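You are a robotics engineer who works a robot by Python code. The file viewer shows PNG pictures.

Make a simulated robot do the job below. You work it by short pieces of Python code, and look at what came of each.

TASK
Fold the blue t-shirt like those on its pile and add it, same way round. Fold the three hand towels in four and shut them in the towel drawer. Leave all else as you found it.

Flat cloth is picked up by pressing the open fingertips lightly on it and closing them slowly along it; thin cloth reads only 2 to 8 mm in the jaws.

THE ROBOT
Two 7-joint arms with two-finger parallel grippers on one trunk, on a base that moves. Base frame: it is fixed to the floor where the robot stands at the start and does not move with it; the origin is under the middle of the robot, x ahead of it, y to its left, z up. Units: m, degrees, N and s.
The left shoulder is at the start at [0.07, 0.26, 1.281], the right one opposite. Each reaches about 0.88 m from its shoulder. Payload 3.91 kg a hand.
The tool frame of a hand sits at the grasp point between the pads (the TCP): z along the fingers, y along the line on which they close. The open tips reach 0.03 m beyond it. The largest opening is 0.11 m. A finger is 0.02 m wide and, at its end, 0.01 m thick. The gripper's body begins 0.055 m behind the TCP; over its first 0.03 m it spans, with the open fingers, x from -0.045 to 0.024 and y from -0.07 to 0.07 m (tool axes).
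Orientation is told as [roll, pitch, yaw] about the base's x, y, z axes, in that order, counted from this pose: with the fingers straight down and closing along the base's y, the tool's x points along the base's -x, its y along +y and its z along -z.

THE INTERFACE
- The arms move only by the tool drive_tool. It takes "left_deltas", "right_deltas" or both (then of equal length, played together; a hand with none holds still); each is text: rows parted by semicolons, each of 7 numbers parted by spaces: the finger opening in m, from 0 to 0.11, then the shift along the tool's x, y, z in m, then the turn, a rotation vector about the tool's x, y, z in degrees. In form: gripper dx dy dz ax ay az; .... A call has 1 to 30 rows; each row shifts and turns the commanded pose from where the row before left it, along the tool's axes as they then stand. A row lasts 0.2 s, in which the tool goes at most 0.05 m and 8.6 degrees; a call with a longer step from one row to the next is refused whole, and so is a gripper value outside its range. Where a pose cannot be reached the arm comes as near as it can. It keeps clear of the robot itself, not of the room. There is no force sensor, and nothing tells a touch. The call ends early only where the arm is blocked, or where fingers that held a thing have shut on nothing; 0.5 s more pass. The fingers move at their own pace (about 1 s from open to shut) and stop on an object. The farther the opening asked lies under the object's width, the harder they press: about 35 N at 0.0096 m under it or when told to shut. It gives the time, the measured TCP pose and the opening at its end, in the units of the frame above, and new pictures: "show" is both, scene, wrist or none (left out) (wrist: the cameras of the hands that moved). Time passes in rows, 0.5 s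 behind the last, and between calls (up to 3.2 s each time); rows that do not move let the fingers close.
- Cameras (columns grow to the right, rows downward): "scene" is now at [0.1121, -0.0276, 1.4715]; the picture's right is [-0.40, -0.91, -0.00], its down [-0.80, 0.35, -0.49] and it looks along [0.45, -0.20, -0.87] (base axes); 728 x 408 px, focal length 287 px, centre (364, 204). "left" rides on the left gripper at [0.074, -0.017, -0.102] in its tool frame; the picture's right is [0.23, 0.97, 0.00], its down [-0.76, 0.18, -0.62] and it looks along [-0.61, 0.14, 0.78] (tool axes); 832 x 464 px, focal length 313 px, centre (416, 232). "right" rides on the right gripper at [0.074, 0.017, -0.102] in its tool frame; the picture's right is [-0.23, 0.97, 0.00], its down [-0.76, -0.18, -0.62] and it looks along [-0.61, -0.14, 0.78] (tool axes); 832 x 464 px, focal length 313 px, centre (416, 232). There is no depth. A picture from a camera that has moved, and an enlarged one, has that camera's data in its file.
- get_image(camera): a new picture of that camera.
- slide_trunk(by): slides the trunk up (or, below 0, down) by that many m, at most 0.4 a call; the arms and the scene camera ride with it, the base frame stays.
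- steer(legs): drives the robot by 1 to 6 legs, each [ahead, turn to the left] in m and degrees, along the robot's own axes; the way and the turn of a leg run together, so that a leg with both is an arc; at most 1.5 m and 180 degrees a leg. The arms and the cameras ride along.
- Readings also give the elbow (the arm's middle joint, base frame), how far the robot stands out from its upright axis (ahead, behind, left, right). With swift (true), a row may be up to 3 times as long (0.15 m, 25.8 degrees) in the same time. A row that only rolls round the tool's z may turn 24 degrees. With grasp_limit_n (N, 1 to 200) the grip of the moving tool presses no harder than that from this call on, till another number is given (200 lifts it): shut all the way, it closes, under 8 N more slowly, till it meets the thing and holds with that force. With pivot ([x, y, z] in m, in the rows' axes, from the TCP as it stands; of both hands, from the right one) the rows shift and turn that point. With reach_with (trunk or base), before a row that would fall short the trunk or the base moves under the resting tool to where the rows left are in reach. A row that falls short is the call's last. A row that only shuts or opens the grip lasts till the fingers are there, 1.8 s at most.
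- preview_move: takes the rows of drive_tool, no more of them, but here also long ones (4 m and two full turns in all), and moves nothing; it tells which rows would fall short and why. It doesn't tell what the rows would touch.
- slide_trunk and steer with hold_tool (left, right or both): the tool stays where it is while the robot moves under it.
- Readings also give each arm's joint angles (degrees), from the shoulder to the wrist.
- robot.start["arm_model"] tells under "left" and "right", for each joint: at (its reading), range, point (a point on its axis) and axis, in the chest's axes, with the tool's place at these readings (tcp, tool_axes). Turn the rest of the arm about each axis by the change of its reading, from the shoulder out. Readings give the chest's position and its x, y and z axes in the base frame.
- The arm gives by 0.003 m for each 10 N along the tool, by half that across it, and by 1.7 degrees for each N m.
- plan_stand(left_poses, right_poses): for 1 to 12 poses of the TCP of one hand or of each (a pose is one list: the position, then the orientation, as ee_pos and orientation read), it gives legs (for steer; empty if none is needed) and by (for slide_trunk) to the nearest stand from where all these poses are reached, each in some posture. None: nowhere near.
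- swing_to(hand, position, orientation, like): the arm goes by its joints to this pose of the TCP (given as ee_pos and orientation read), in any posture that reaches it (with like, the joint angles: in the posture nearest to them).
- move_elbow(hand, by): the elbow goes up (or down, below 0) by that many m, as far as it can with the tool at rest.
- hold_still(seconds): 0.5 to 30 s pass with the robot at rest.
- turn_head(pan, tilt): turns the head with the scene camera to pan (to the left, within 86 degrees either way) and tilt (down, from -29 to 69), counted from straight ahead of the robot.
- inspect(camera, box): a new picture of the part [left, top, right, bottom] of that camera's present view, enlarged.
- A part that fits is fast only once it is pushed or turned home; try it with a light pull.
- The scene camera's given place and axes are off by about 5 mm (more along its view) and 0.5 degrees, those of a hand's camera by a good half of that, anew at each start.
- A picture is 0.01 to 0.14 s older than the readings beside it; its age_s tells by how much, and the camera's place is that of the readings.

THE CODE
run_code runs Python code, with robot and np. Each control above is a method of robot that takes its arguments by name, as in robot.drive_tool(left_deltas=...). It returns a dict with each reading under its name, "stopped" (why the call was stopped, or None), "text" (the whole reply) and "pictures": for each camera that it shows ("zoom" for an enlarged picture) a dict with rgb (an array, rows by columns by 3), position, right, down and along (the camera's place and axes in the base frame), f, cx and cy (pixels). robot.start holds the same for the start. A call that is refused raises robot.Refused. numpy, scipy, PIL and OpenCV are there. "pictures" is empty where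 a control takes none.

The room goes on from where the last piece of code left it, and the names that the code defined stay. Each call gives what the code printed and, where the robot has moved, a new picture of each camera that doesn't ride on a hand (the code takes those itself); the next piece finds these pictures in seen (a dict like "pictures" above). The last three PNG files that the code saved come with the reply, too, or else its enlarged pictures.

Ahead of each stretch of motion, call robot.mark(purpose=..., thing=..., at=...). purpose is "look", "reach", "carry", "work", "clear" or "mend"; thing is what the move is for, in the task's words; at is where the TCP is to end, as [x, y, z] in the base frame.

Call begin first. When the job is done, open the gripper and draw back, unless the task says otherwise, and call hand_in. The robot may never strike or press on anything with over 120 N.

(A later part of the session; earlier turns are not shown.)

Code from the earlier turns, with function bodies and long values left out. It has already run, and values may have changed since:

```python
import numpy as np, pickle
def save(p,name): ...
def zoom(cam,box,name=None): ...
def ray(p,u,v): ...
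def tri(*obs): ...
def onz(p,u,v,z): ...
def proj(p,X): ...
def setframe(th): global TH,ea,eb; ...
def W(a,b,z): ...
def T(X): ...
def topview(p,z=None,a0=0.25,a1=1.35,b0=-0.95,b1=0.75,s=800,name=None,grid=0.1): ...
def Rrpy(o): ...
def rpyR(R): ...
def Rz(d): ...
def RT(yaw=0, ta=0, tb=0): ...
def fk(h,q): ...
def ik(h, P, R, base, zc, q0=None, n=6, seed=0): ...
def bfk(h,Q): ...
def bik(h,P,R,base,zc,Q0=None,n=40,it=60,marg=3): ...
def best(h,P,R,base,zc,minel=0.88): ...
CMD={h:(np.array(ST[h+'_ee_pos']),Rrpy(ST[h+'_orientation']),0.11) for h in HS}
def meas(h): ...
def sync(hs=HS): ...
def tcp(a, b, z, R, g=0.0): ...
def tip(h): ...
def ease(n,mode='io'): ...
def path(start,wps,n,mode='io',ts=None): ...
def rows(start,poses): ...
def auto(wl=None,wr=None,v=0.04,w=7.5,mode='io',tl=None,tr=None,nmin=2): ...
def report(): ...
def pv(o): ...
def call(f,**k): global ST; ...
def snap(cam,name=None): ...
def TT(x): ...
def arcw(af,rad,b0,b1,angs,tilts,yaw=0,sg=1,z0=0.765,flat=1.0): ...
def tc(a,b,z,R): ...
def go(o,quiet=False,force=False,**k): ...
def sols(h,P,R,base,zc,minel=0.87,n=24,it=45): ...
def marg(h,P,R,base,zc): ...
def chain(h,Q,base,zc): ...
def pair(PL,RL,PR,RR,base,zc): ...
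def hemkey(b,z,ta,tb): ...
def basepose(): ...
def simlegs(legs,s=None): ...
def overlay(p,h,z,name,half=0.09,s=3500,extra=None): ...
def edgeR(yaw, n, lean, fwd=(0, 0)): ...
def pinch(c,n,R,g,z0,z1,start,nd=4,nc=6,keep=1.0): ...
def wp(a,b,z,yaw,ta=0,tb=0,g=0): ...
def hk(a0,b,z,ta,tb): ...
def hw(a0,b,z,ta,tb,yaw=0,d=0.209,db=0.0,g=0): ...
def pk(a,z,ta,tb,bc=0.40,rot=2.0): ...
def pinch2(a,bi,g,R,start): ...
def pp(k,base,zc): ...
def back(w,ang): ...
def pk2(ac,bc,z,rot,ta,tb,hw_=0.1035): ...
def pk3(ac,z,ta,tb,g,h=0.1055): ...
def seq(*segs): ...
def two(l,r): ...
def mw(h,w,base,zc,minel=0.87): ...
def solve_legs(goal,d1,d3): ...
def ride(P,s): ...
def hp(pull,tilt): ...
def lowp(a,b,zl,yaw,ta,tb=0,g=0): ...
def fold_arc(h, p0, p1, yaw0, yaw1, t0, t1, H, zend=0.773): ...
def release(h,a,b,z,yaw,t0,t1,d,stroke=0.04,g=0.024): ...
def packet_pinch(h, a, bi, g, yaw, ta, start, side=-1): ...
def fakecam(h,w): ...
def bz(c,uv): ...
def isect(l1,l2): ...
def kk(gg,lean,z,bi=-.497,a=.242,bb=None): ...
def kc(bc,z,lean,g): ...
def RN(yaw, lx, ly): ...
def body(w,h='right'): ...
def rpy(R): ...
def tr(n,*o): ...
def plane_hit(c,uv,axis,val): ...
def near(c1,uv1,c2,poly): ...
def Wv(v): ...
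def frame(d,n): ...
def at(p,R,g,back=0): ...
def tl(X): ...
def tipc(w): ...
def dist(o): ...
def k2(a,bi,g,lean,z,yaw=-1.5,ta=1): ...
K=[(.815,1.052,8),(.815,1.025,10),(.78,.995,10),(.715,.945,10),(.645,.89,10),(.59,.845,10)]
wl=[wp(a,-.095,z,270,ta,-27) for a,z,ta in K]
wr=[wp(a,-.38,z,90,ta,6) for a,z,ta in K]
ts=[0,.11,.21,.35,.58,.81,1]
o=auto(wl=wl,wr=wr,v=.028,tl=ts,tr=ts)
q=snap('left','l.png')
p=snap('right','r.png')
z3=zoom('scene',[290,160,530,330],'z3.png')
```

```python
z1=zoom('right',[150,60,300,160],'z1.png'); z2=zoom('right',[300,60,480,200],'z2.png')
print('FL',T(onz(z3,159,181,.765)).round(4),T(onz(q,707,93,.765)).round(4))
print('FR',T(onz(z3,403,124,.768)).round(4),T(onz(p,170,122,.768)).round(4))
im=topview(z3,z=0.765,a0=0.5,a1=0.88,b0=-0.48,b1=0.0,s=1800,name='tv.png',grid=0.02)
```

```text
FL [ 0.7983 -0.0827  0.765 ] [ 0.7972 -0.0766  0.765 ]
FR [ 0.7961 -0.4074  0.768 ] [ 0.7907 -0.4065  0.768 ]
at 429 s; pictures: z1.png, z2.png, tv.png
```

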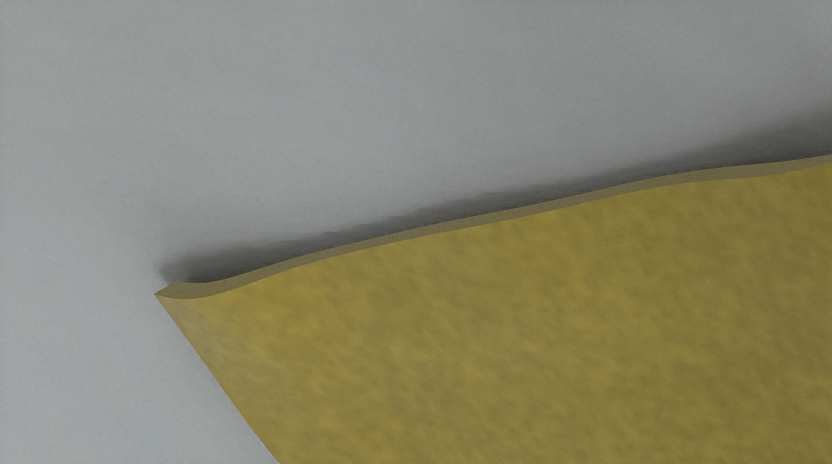

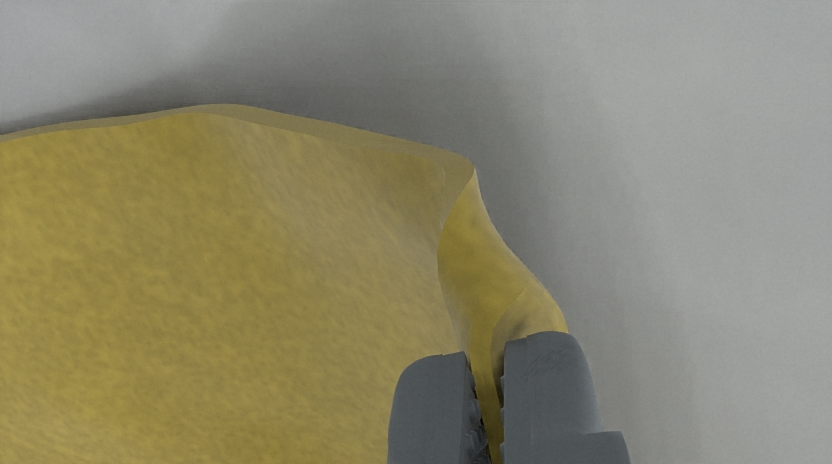

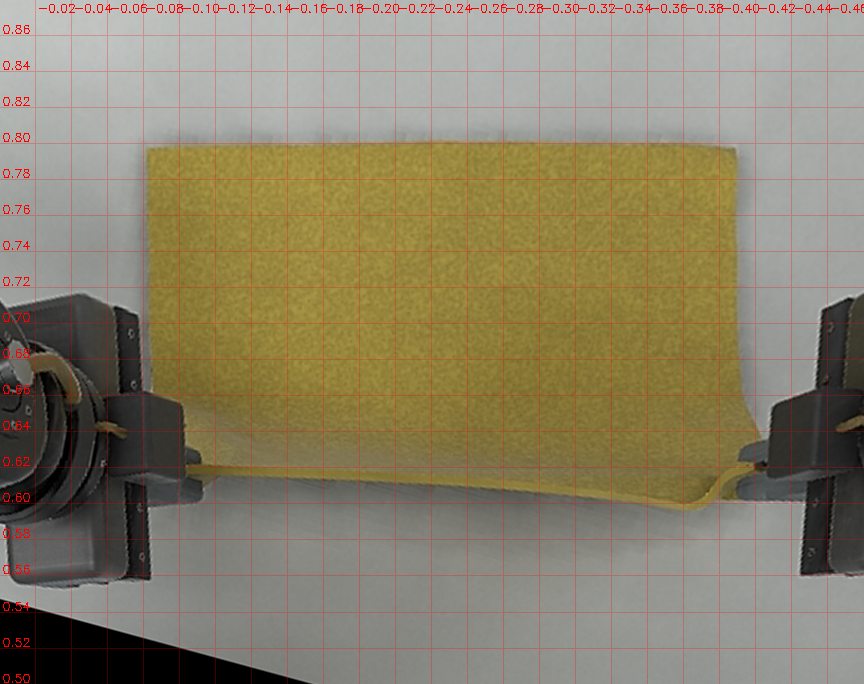

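```python
wl=[wp(.655,-.094,.858,270,4,-23),wp(.72,-.093,.846,270,-1,-18),wp(.762,-.092,.815,270,-5,-14),wp(.779,-.092,.785,270,-7,-12)]
wr=[wp(.653,-.380,.858,90,4,8),wp(.716,-.380,.846,90,-1,11),wp(.757,-.380,.815,90,-5,13),wp(.773,-.380,.785,90,-7,14)]
ts=[0,.27,.55,.8,1]
o=auto(wl=wl,wr=wr,v=.025,tl=ts,tr=ts)
robot.mark(purpose='work',thing='yellow hand towel',at=W(.779,-.088,.815).tolist())
go(o)
q=snap('left','l.png'); p=snap('right','r.png'); z3=zoom('scene',[290,160,490,310],'z3.png')
```

```text
left tip [ 0.7796 -0.0928  0.7832] g 0.0027 err mm [ 0.4 -0.8  0.3] ang 0.4 q [64, 10, -93, 60, -63, -6, 57] el [0.7  0.16 1.16]
right tip [ 0.775  -0.3802  0.7818] g 0.0038 err mm [ 1.8 -0.2 -0.8] ang 0.5 q [74, 15, -120, 47, -52, 25, 29] el [ 0.6  -0.46  1.2 ]
t 432.6 base [ 0.247 -0.058] -10.5 chest z 1.3243 stopped None
at 433 s; pictures: scene, l.png, r.png, z3.png
```

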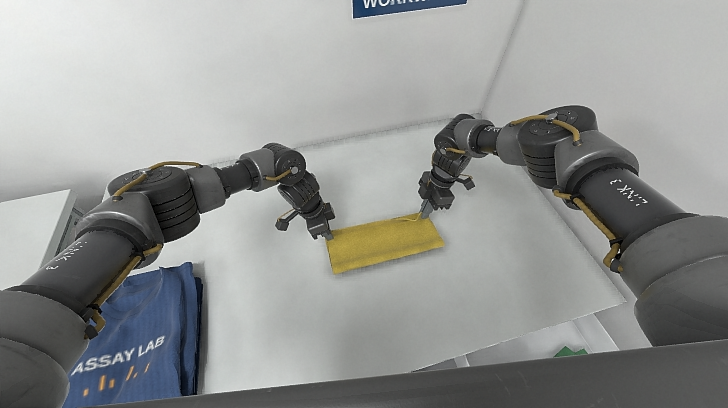

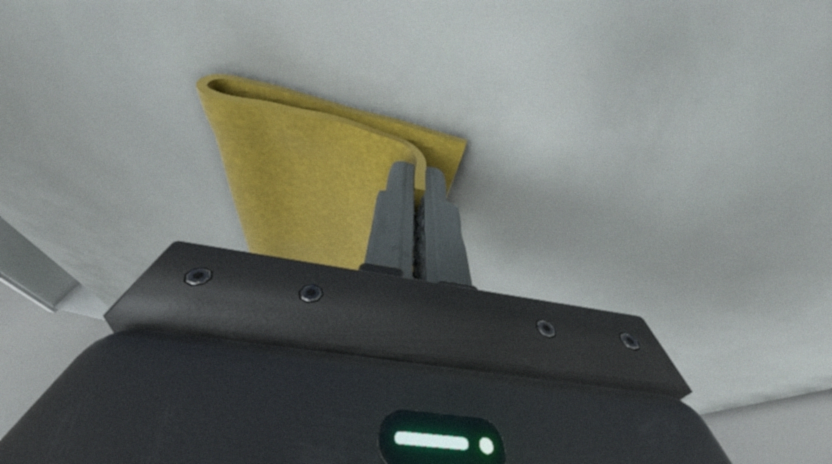

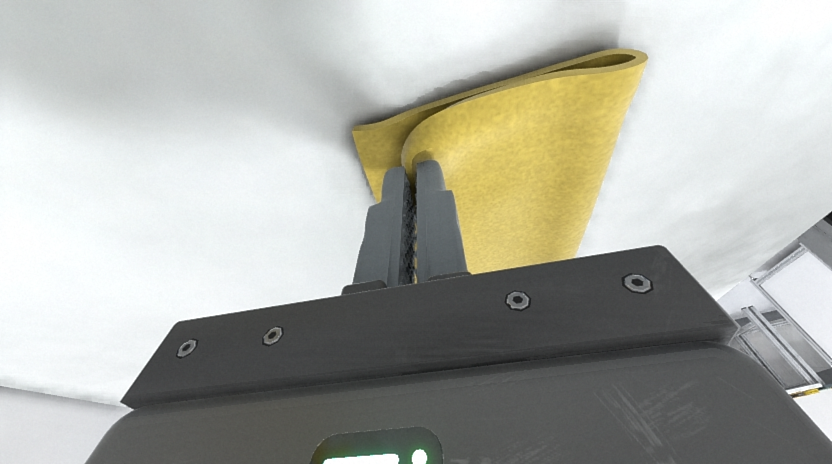

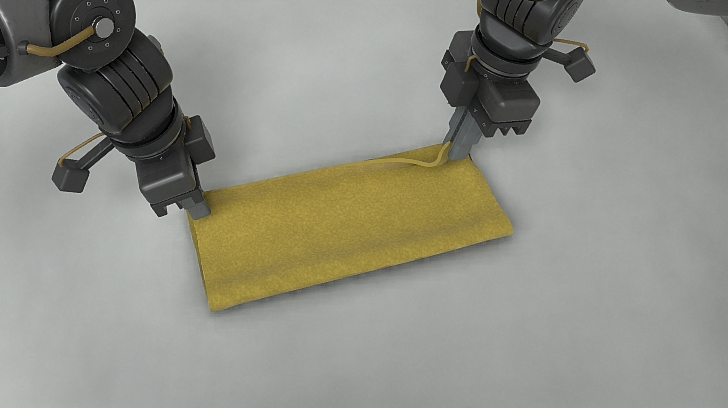

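```python
robot.mark(purpose='clear',thing='yellow hand towel',at=W(.735,-.40,.86).tolist())
S=dict(CMD)
Pl=path(S['left'],[wp(.778,-.091,.7790,270,-5,-11)],2,'lin'); Pr=path(S['right'],[wp(.773,-.380,.7795,90,-5,12)],2,'lin')
CMD['left']=Pl[-1]; CMD['right']=Pr[-1]
Pl+=release('left',.778,-.091,.7790,270,(-3,-10),(3,-10),(1,0),stroke=.03); Pr+=release('right',.773,-.380,.7795,90,(-2,11),(5,9),(1,0),stroke=.034)
CMD['left']=Pl[-1]; CMD['right']=Pr[-1]
o=auto(wl=[wp(.80,-.01,.88,270,3,-20,.04),wp(.73,.13,.95,270,0,-32,.05)],wr=[wp(.79,-.395,.84,50,4,8,.04),wp(.735,-.398,.83,0,2,9,.044)],v=.04,w=8)
CMD.update(S); o={'left':Pl+o['left'],'right':Pr+o['right']}; print(len(o['left']),len(o['right']))
go(o)
p=snap('right','r.png'); z3=zoom('scene',[290,160,490,310],'z3.png'); overlay(p,'right',0.77,'z1.png',half=0.1,s=3000)
```

```text
26 26
left tip [0.7291 0.1291 0.9454] g 0.0483 err mm [-1.1 -1.   0.8] ang 0.4 q [65, 64, -82, 116, -54, 1, 56] el [0.6  0.47 1.25]
right tip [ 0.7362 -0.3987  0.8285] g 0.0426 err mm [ 1.1 -0.7 -1.1] ang 0.2 q [68, 34, -94, 79, -64, -8, 122] el [ 0.54 -0.56  1.2 ]
t 438.3 base [ 0.247 -0.058] -10.5 chest z 1.3251 stopped None
at 438 s; pictures: scene, r.png, z3.png, z1.png
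```

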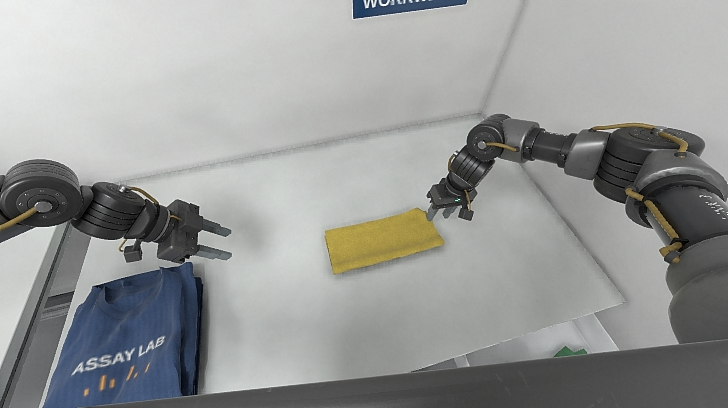

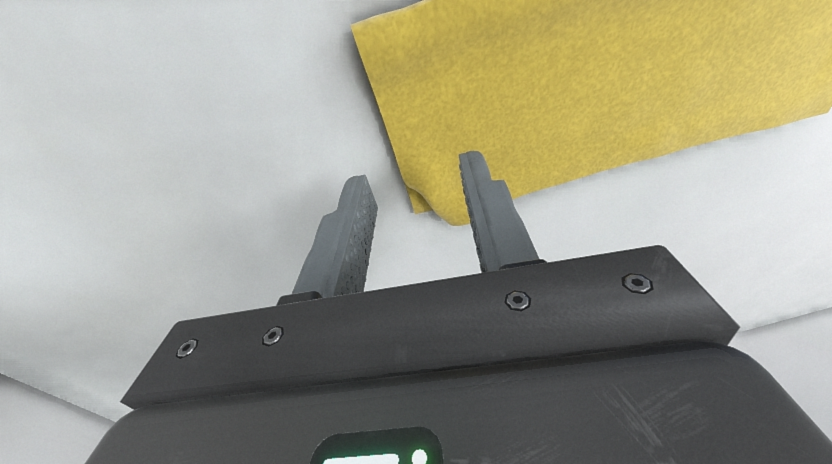

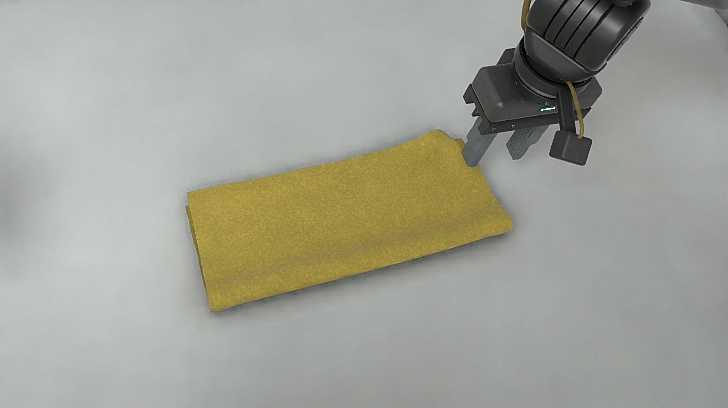

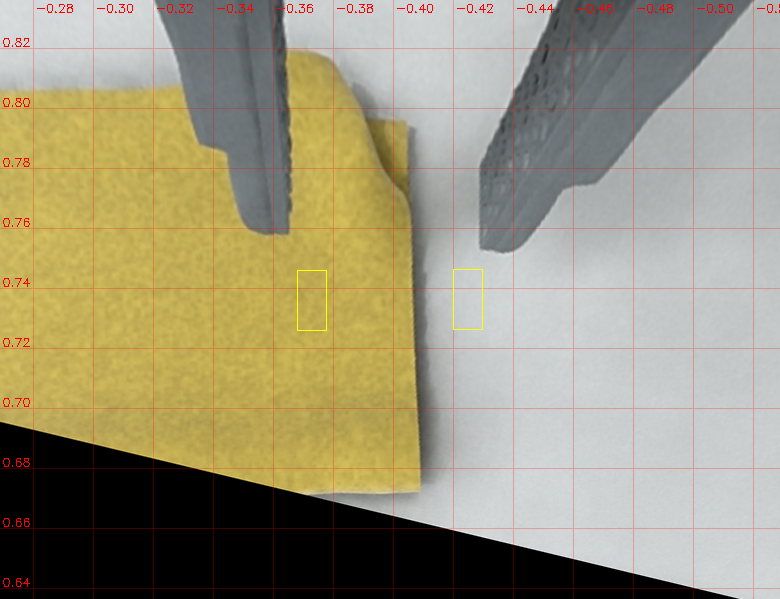

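```python
z1=zoom('right',[385,160,485,240],'z1.png'); z2=zoom('scene',[395,195,445,230],'z2.png'); im=topview(z3,z=0.770,a0=0.6,a1=0.88,b0=-0.46,b1=-0.04,s=2000,name='tv.png',grid=0.02)
```

```text
at 438 s; pictures: z1.png, z2.png, tv.png
```

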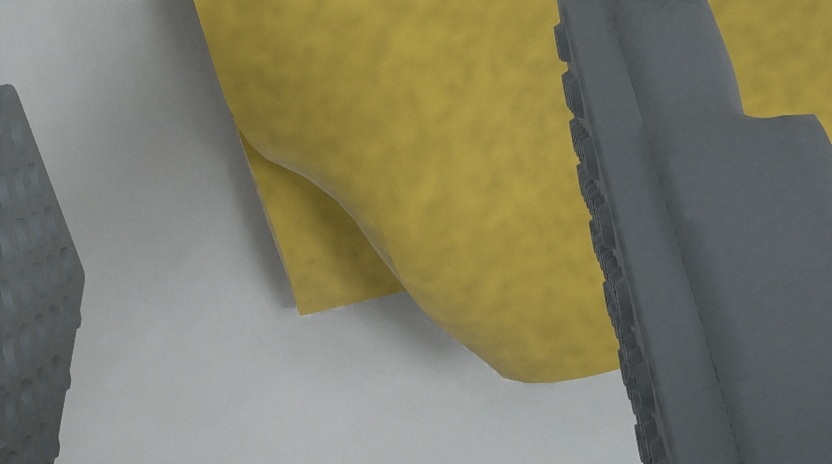

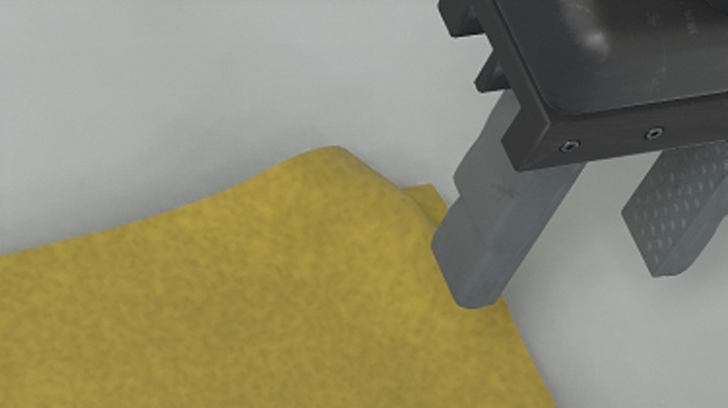

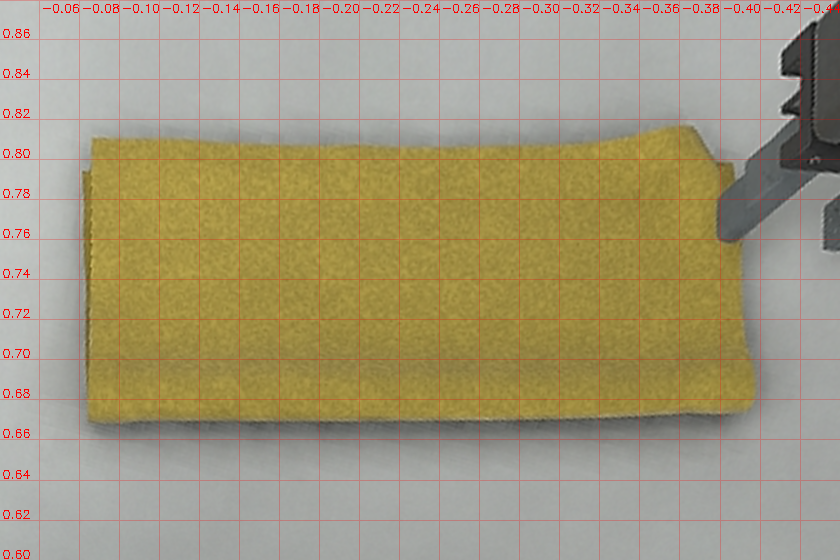

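```python
robot.mark(purpose='reach',thing='yellow hand towel',at=W(.738,-.385,.79).tolist())
P=path(CMD['right'],[k2(.737,-.376,.042,9,.785,1),k2(.737,-.376,.042,9,.762,1)],5,'o')
P+=path(P[-1],[k2(.737,-.376,.022,14,.7622,1)],4,'lin'); P+=path(P[-1],[k2(.737,-.379,0,16,.7625,1)],3,'lin'); P+=[P[-1]]*2
go({'right':P})
p=snap('right','r.png'); z1=zoom('right',[330,40,520,290],'z1.png')
for t1 in [(1,-9),(3,-4)]:
    ws=fold_arc('right',(.737,-.379),(.733,-.103),1,0,(1,16),t1,H=.10,zend=.787)+[wp(.733,-.055,.787,0,5,6)]
    o=auto(wr=ws,v=.035); print(t1,len(o['right']),end=' '); pv(o)
```

```text
left tip [0.7291 0.1291 0.9457] g 0.0483 err mm [-1.1 -1.   1.1] ang 0.4 q [65, 64, -82, 116, -54, 1, 56] el [0.6  0.47 1.25]
right tip [ 0.7394 -0.3798  0.7642] g 0.0084 err mm [ 2.2 -0.9  2. ] ang 0.6 q [62, 29, -95, 65, -55, 1, 111] el [ 0.54 -0.54  1.16]
t 441.3 base [ 0.247 -0.058] -10.5 chest z 1.3238 stopped None
(1, -9) 20 every row is in reach
(3, -4) 18 every row is in reach
at 441 s; pictures: scene, r.png, z1.png
```

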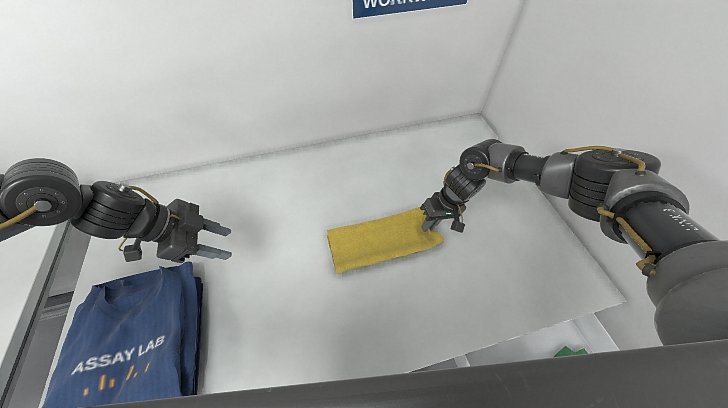

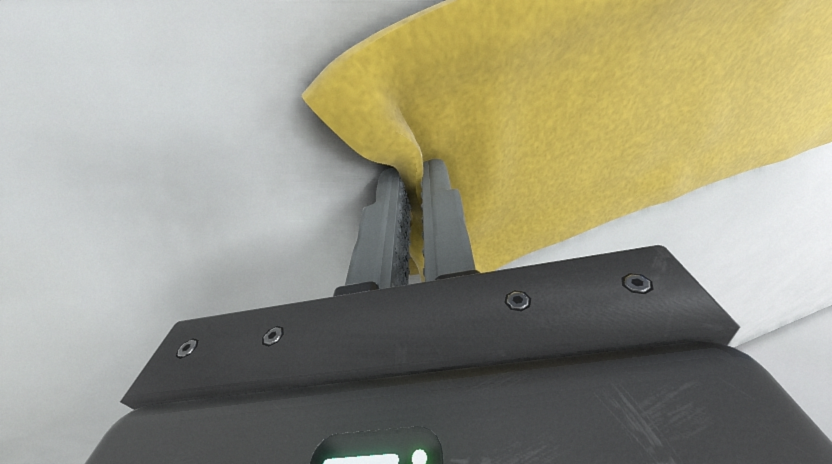

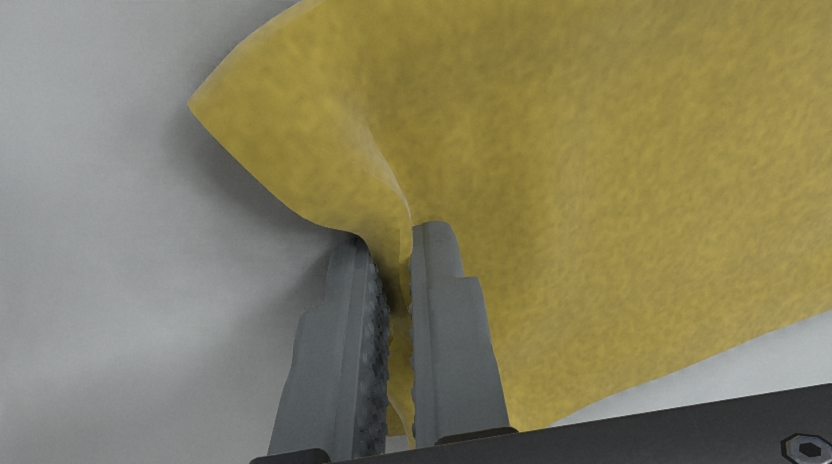

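```python
robot.mark(purpose='work',thing='yellow hand towel',at=W(.733,-.105,.82).tolist())
o=auto(wr=[wp(.737,-.374,.80,1,1,15),wp(.737,-.35,.845,1,1,12)],v=.026); go(o)
p=snap('right','r.png'); z1=zoom('right',[250,20,520,290],'z1.png'); z3=zoom('scene',[300,170,480,290],'z3.png')
```

```text
left tip [0.7296 0.1288 0.9454] g 0.0483 err mm [-0.5 -1.3  0.8] ang 0.4 q [65, 64, -82, 116, -54, 1, 56] el [0.6  0.47 1.25]
right tip [ 0.738  -0.3507  0.8439] g 0.0084 err mm [ 0.9 -0.9 -0.9] ang 0.4 q [69, 31, -93, 81, -65, -6, 126] el [ 0.55 -0.55  1.2 ]
t 442.8 base [ 0.247 -0.058] -10.5 chest z 1.325 stopped None
at 443 s; pictures: scene, r.png, z1.png, z3.png
```

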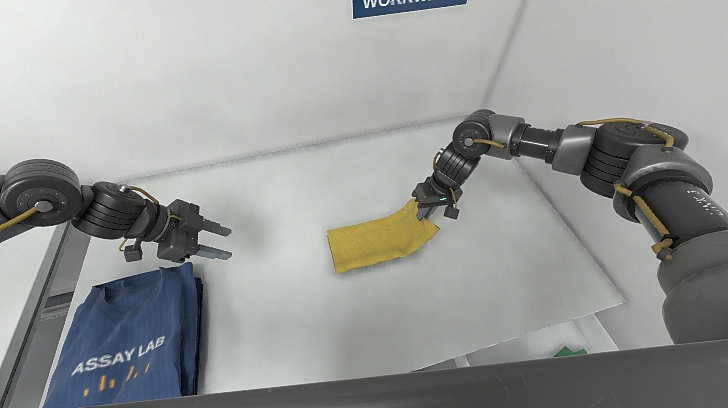

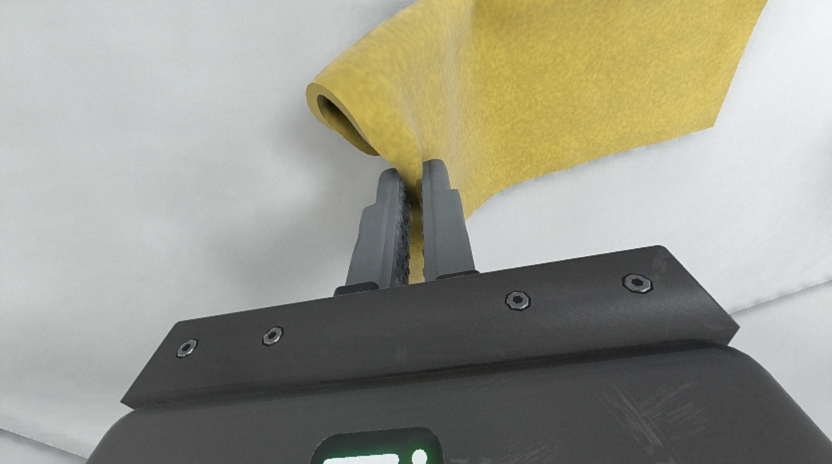

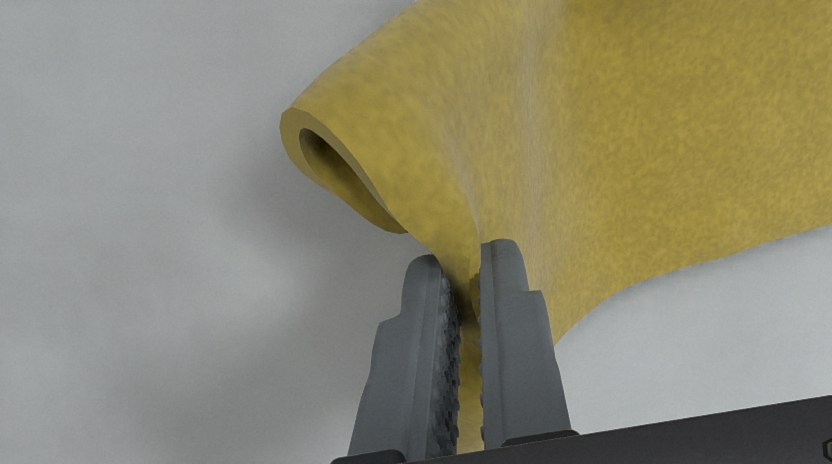

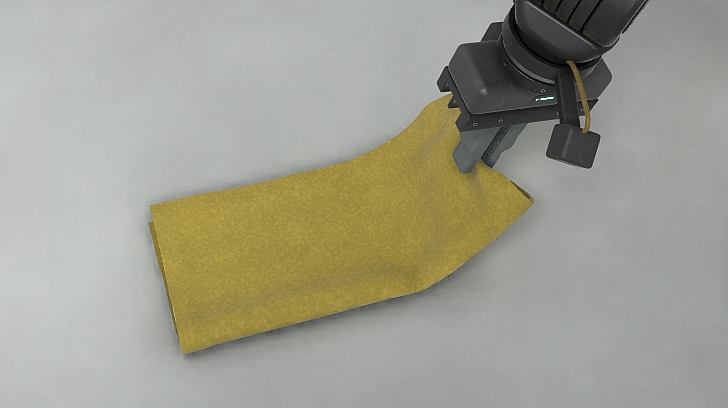

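```python
print([T(onz(z3,*uv,.767)).round(4) for uv in [(149,223),(151,206),(184,353),(420,292)]])
ws=[wp(.736,-.305,.88,1,1,9),wp(.735,-.24,.892,0,1,4),wp(.734,-.175,.872,0,1,-1),wp(.732,-.132,.832,0,1,-6),wp(.730,-.114,.795,0,1,-9)]
o=auto(wr=ws,v=.028); print(len(o['right'])); go(o)
p=snap('right','r.png'); q=snap('left','l.png'); z3=zoom('scene',[300,180,440,300],'z3.png')
```

```text
[array([ 0.7948, -0.0888,  0.767 ]), array([ 0.8112, -0.0938,  0.767 ]), array([ 0.6704, -0.0934,  0.767 ]), array([ 0.6706, -0.2956,  0.767 ])]
15
left tip [0.7298 0.1291 0.9453] g 0.0483 err mm [-0.5 -1.   0.7] ang 0.5 q [65, 64, -82, 116, -54, 1, 57] el [0.6  0.47 1.25]
right tip [ 0.731  -0.1144  0.7943] g 0.008 err mm [ 1.  -0.4 -0.5] ang 0.1 q [69, -17, -112, 50, -73, -12, 151] el [ 0.61 -0.25  1.19]
t 446.5 base [ 0.247 -0.058] -10.5 chest z 1.3234 stopped None
at 447 s; pictures: scene, r.png, l.png, z3.png
```

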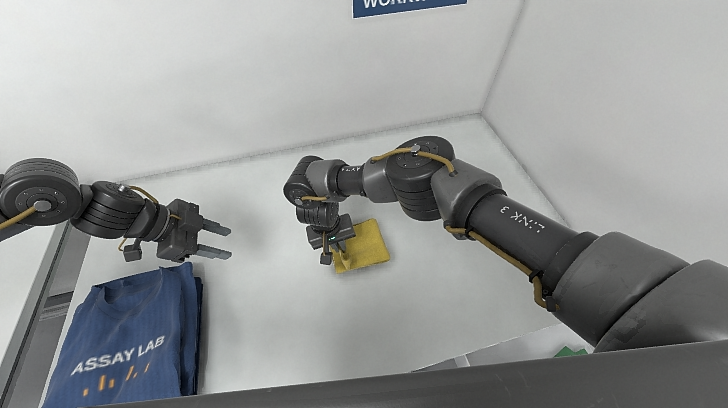

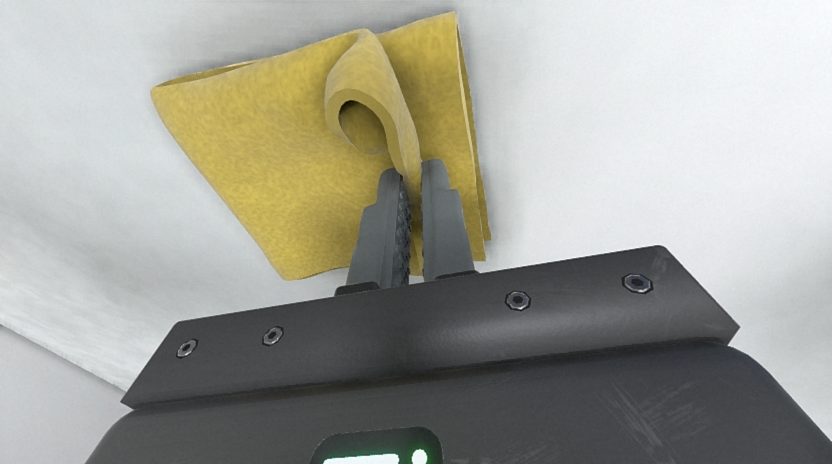

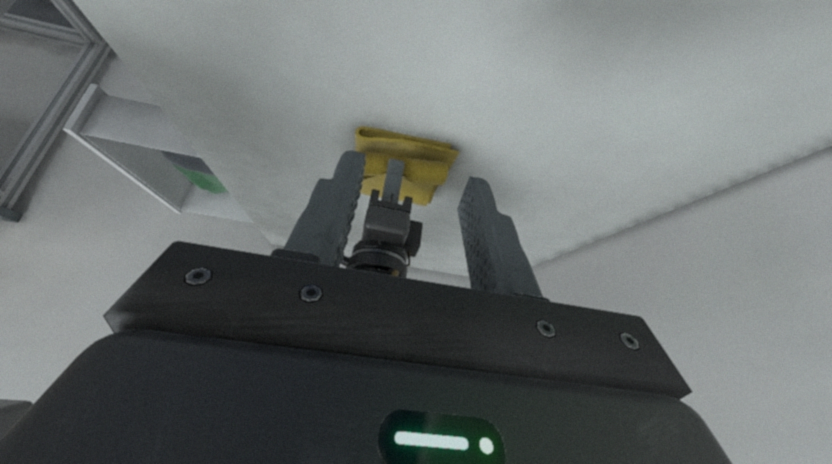

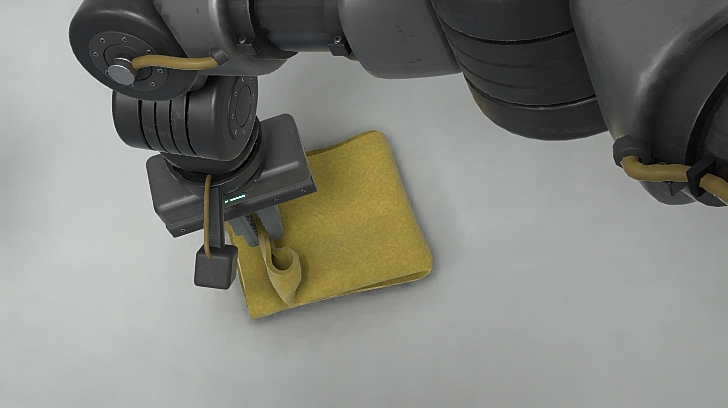

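```python
S=dict(CMD)
P=path(S['right'],[wp(.729,-.119,.7885,0,1,-7)],2,'lin'); CMD['right']=P[-1]
P+=release('right',.729,-.119,.7875,0,(2,-4),(5,7),(0,1),stroke=.05,g=.03); CMD['right']=P[-1]
o=auto(wr=[wp(.732,-.14,.85,0,3,9,.046),wp(.735,-.25,.84,0,1,12,.052)],v=.035)
CMD.update(S)
robot.mark(purpose='clear',thing='yellow hand towel',at=W(.735,-.255,.87).tolist())
go({'right':P+o['right']})
p=snap('right','r.png'); z3=zoom('scene',[300,180,440,300],'z3.png'); overlay(p,'right',0.775,'z1.png',half=0.14,s=2400)
```

```text
left tip [0.7297 0.1288 0.9454] g 0.0483 err mm [-0.5 -1.3  0.8] ang 0.5 q [65, 64, -82, 116, -54, 1, 56] el [0.6  0.47 1.25]
right tip [ 0.7357 -0.2513  0.8385] g 0.0509 err mm [ 0.6 -1.4 -1.3] ang 0.5 q [72, 20, -100, 83, -61, -8, 140] el [ 0.59 -0.49  1.21]
t 450.6 base [ 0.247 -0.058] -10.5 chest z 1.324 stopped None
at 451 s; pictures: scene, r.png, z3.png, z1.png
```

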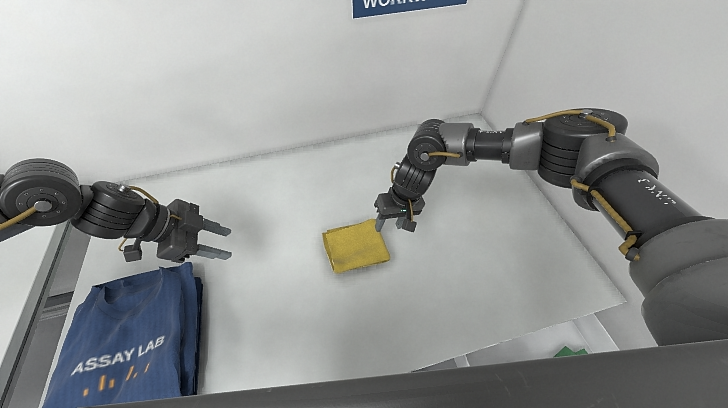

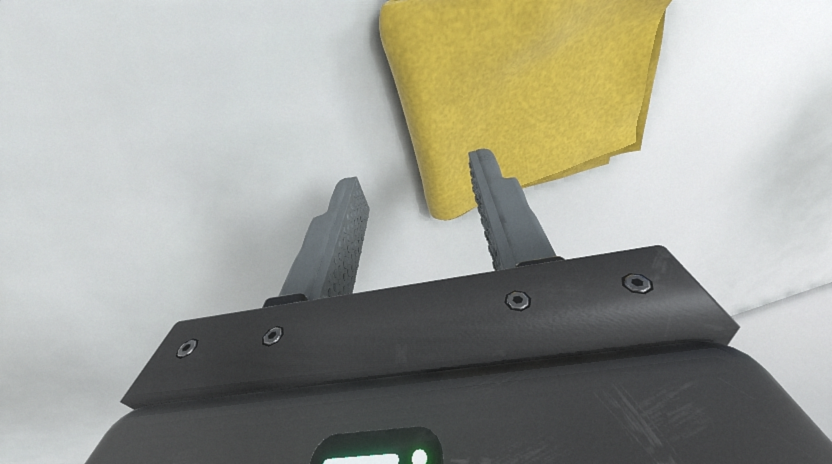

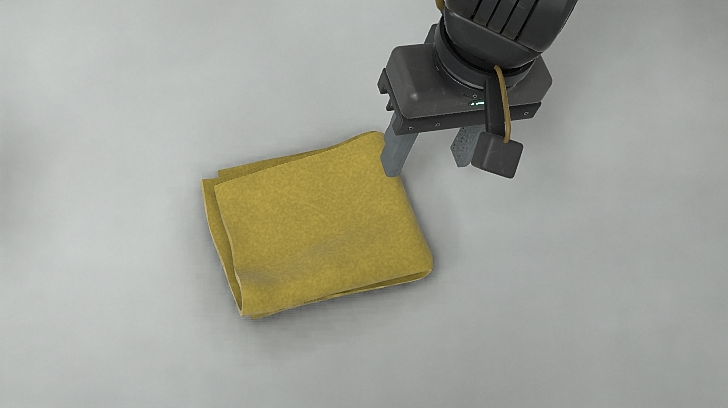

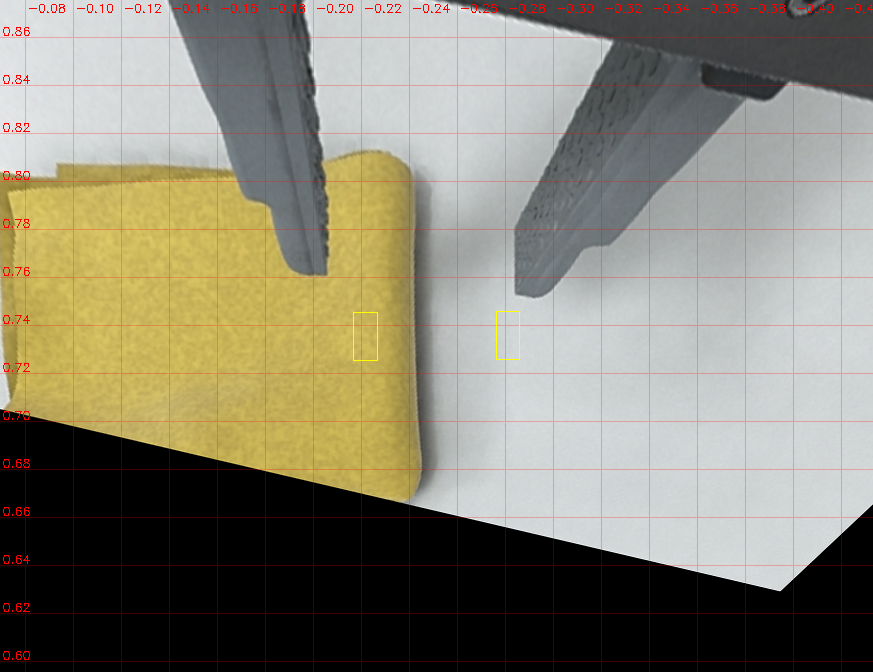

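```python
robot.mark(purpose='reach',thing='yellow hand towel',at=W(.737,-.228,.79).tolist())
p1,q1=packet_pinch('right',.735,-.214,.048,0,1,CMD['right'],side=-1)
go({'right':p1+q1})
p=snap('right','r.png'); z3=zoom('scene',[300,180,440,300],'z3.png')
```

```text
left tip [0.7289 0.1291 0.9457] g 0.0483 err mm [-1.3 -1.1  1.1] ang 0.5 q [65, 64, -82, 116, -54, 1, 56] el [0.6  0.47 1.25]
right tip [ 0.7369 -0.2228  0.7685] g 0.0103 err mm [ 1.8 -1.8  3. ] ang 0.7 q [62, 20, -100, 70, -45, 4, 125] el [ 0.57 -0.48  1.15]
t 453.5 base [ 0.247 -0.058] -10.5 chest z 1.3242 stopped None
at 454 s; pictures: scene, r.png, z3.png
```

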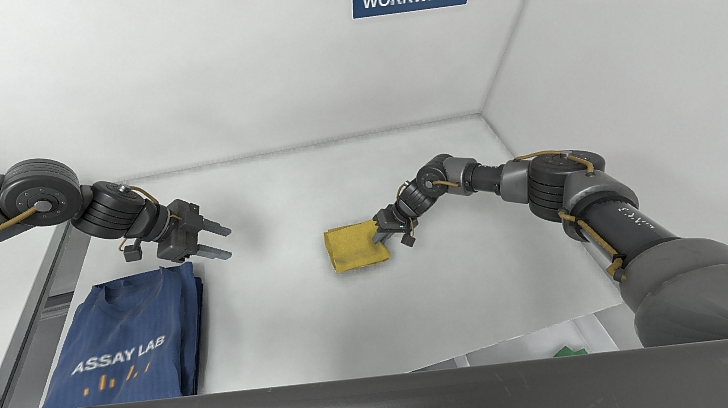

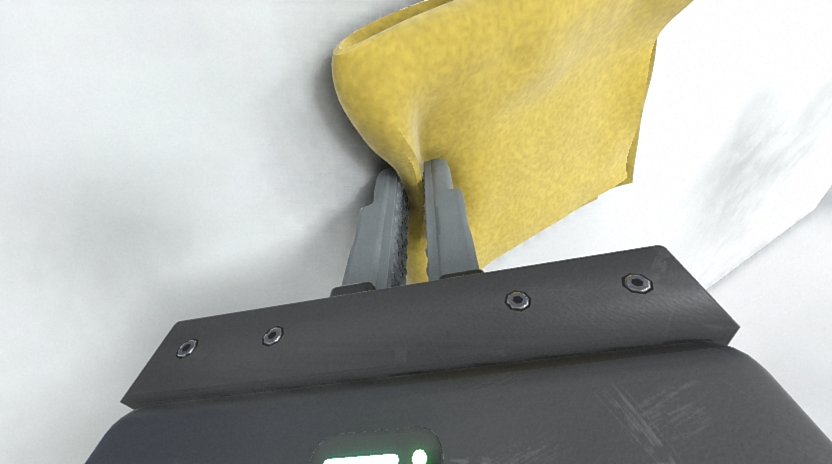

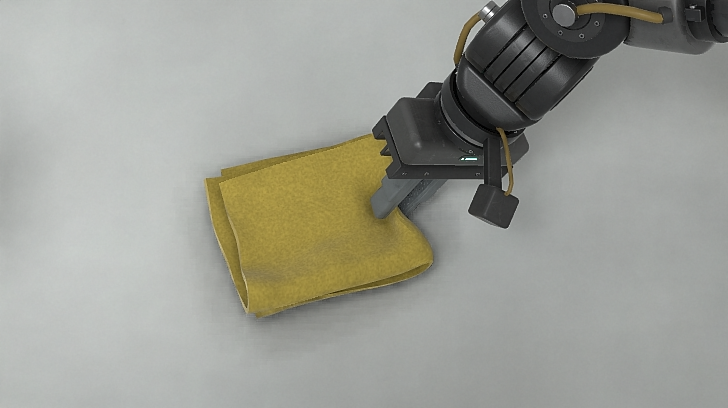

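```python
for ln in (15,22,30):
    ws=[wp(.733,-.215,.82,0,1,24),wp(.72,-.225,.90,0,0,ln),wp(.62,-.36,.945,0,0,ln),wp(.47,-.50,.945,0,0,ln),wp(.31,-.56,.935,0,0,ln),wp(.262,-.545,.885,0,0,ln*.6),wp(.26,-.52,.845,0,0,3)]
    o=auto(wr=ws,v=.048,w=8.5); print(ln,len(o['right']),end=' '); pv({'right':o['right'][:30]})
```

```text
15 26 every row is in reach
22 25 every row is in reach
30 26 every row is in reach
at 454 s; pictures: scene
```

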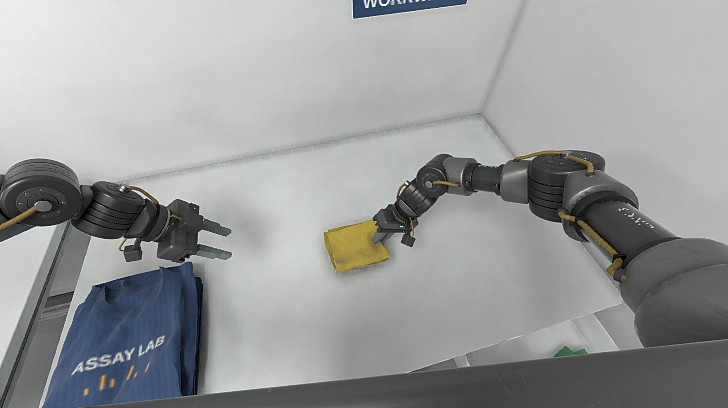

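```python
robot.mark(purpose='carry',thing='yellow hand towel',at=W(.26,-.675,.72).tolist())
ws=[wp(.733,-.21,.82,0,1,23),wp(.722,-.215,.895,0,0,16),wp(.62,-.36,.945,0,0,14),wp(.49,-.485,.945,0,0,14)]
o=auto(wr=ws,v=.036); go(o)
p=snap('right','r.png'); z3=zoom('scene',[470,230,610,350],'z3.png')
```

```text
left tip [0.7295 0.1286 0.9456] g 0.0483 err mm [-0.7 -1.5  1. ] ang 0.5 q [65, 64, -82, 116, -54, 1, 57] el [0.6  0.47 1.25]
right tip [ 0.4901 -0.487   0.9418] g 0.0091 err mm [-0.  -2.1 -3.2] ang 0.3 q [76, 77, -97, 130, -67, -5, 130] el [ 0.32 -0.7   1.29]
t 458.8 base [ 0.247 -0.058] -10.5 chest z 1.3232 stopped None
at 460 s; pictures: scene, r.png, z3.png
```

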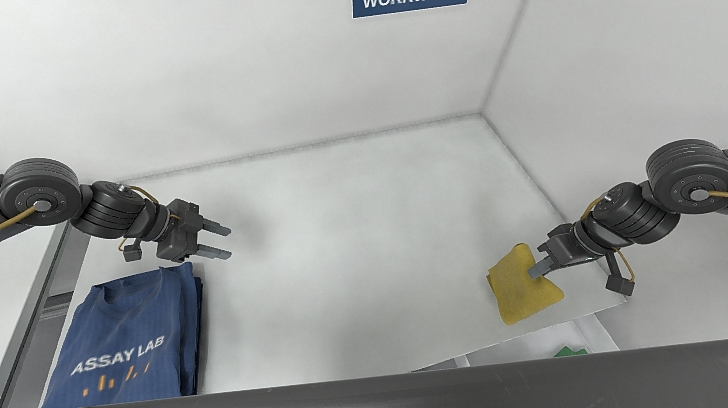

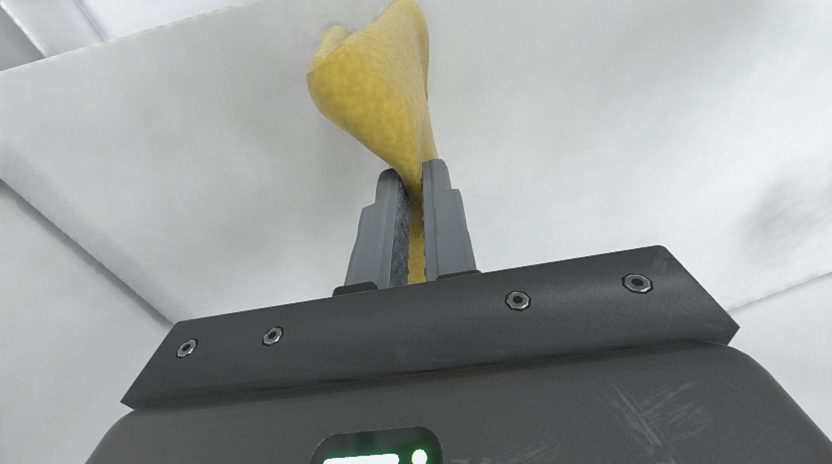

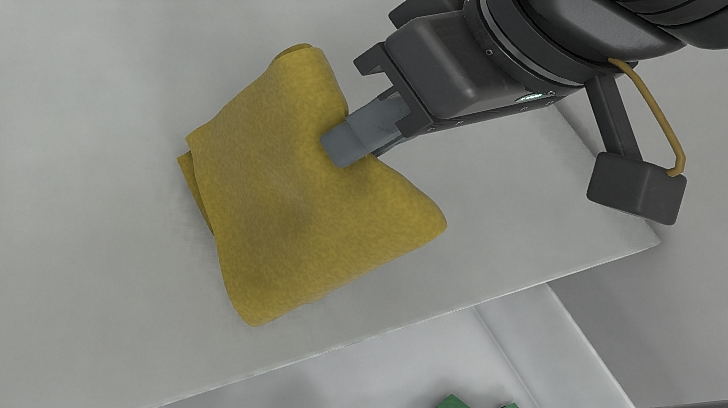

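```python
ws=[wp(.33,-.535,.94,0,0,16),wp(.268,-.525,.895,0,0,12),wp(.258,-.497,.838,0,0,5)]
o=auto(wr=ws,v=.033); go(o)
p=snap('right','r.png')
```

```text
left tip [0.7296 0.1288 0.9455] g 0.0483 err mm [-0.6 -1.3  0.9] ang 0.5 q [65, 64, -82, 116, -54, 1, 57] el [0.6  0.47 1.25]
right tip [ 0.2595 -0.4993  0.8341] g 0.0091 err mm [ 1.4 -2.4 -3.9] ang 0.2 q [54, 91, -135, 134, -13, -38, 88] el [ 0.2 -0.7  1.3]
t 463.7 base [ 0.247 -0.058] -10.5 chest z 1.3239 stopped None
at 464 s; pictures: scene, r.png
```

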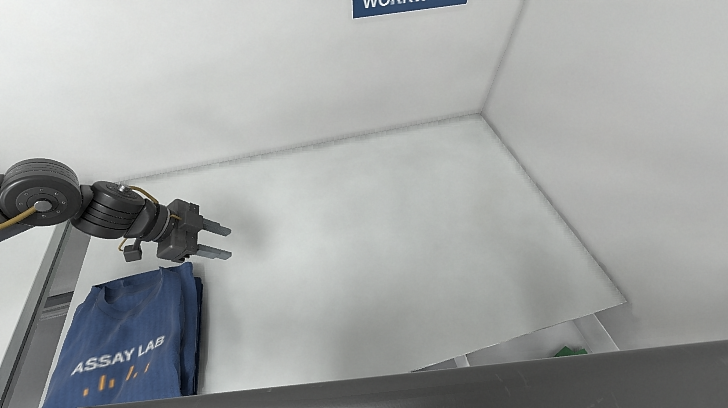

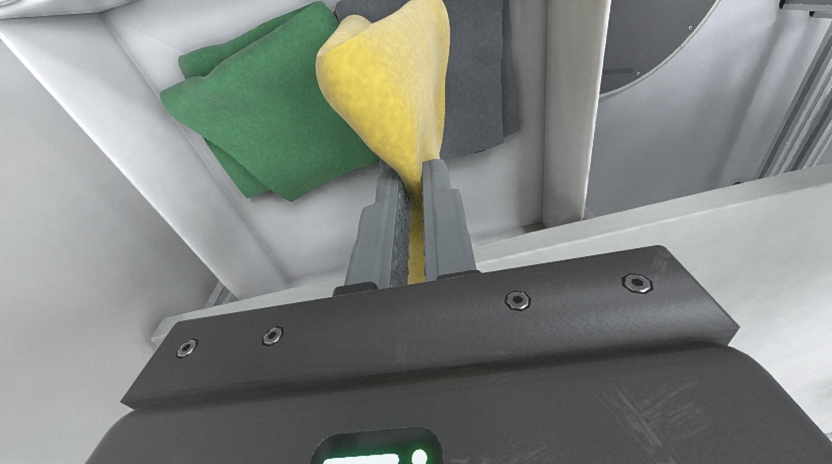

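```python
ws=[wp(.258,-.497,.812,0,0,6),wp(.258,-.53,.797,0,0,10),wp(.258,-.575,.782,0,0,14),wp(.259,-.617,.757,0,0,15),wp(.259,-.652,.725,0,0,13),wp(.259,-.664,.708,0,0,12)]
o=auto(wr=ws,v=.02); print(len(o['right']),[body(w)[0][1] for w in ws]); go(o)
p=snap('right','r.png')
im=topview(p,z=0.67,a0=0.1,a1=0.4,b0=-0.76,b1=-0.36,s=2100,name='tv.png',grid=0.02); z3=zoom('scene',[500,310,620,375],'z3.png')
```

```text
16 [np.float64(-0.583), np.float64(-0.625), np.float64(-0.679), np.float64(-0.723), np.float64(-0.754), np.float64(-0.764)]
left tip [0.7297 0.1286 0.9455] g 0.0483 err mm [-0.5 -1.5  0.9] ang 0.5 q [65, 64, -82, 116, -54, 1, 57] el [0.6  0.47 1.25]
right tip [ 0.2622 -0.6662  0.7032] g 0.0087 err mm [ 3.1 -2.3 -4.7] ang 0.3 q [35, 78, -122, 83, -4, 10, 86] el [ 0.25 -0.7   1.23]
t 467.9 base [ 0.247 -0.058] -10.5 chest z 1.3237 stopped None
at 468 s; pictures: scene, r.png, tv.png, z3.png
```

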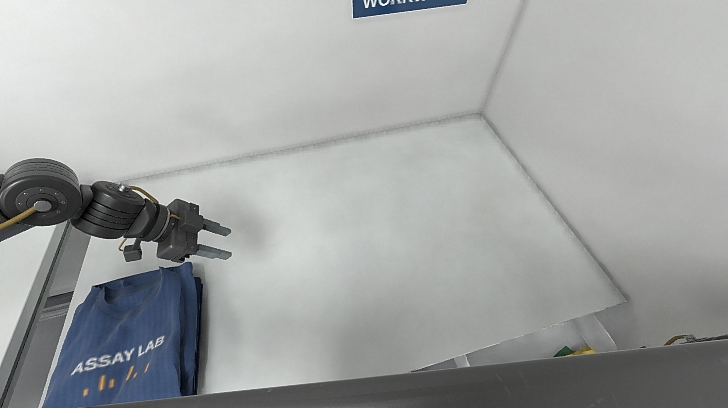

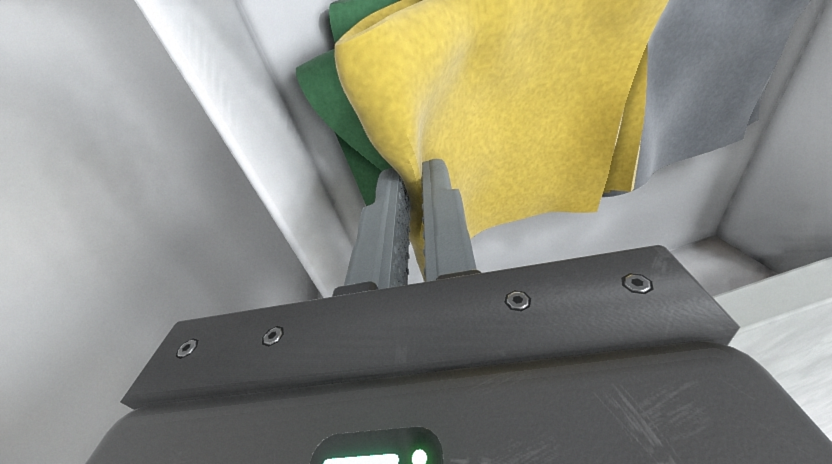

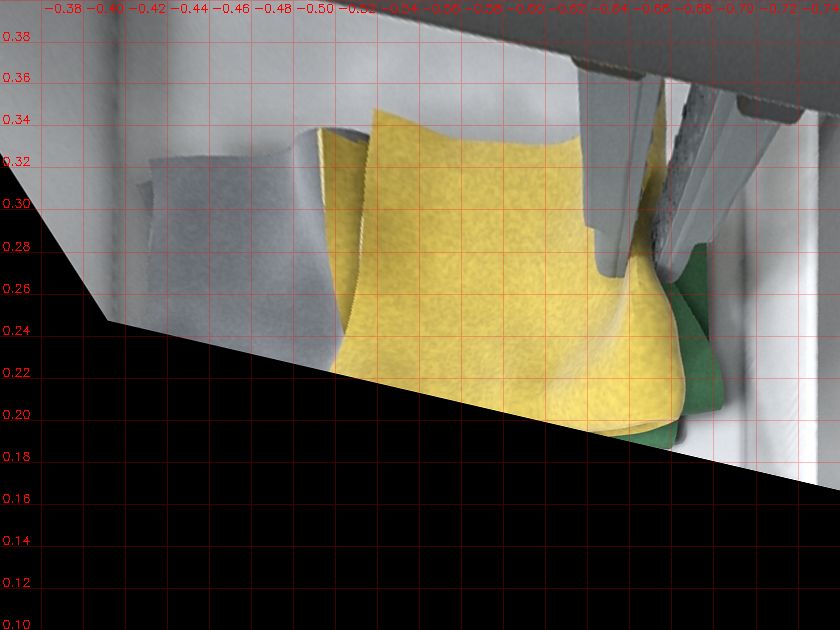

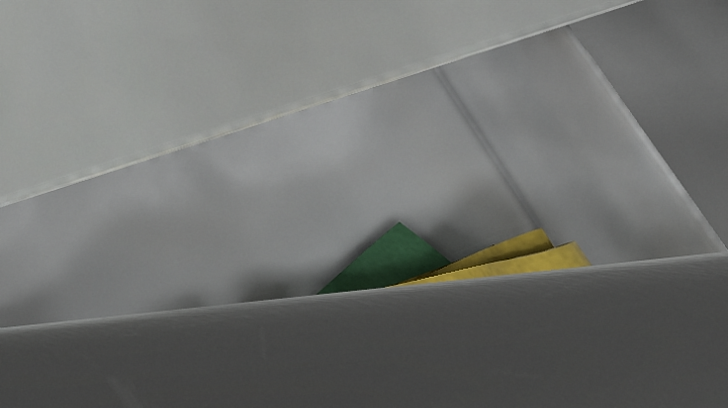

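```python
P=path(CMD['right'],[wp(.257,-.675,.694,0,0,10)],3,'io')
go({'right':P},quiet=True)
robot.mark(purpose='clear',thing='yellow hand towel',at=W(.22,-.58,.84).tolist())
P=path(CMD['right'],[wp(.257,-.669,.697,0,0,9,.028)],3,'lin')
P+=path(P[-1],[wp(.257,-.668,.735,0,0,8,.03),wp(.225,-.60,.815,0,0,0,.03)],8,'io')
go({'right':P})
p=snap('right','r.png'); PG7=p
im=topview(p,z=0.675,a0=0.1,a1=0.4,b0=-0.76,b1=-0.34,s=2000,name='tv.png',grid=0.02); z3=zoom('scene',[500,310,620,375],'z3.png')
```

```text
left tip [0.7296 0.1287 0.9454] g 0.0483 err mm [-0.6 -1.4  0.8] ang 0.5 q [65, 64, -82, 116, -54, 1, 57] el [0.6  0.47 1.25]
right tip [ 0.227  -0.6023  0.8108] g 0.0312 err mm [ 1.7 -2.3 -4.1] ang 0.6 q [35, 96, -120, 120, -5, -25, 79] el [ 0.18 -0.7   1.32]
t 471.6 base [ 0.247 -0.058] -10.5 chest z 1.3237 stopped None
at 472 s; pictures: scene, r.png, tv.png, z3.png
```

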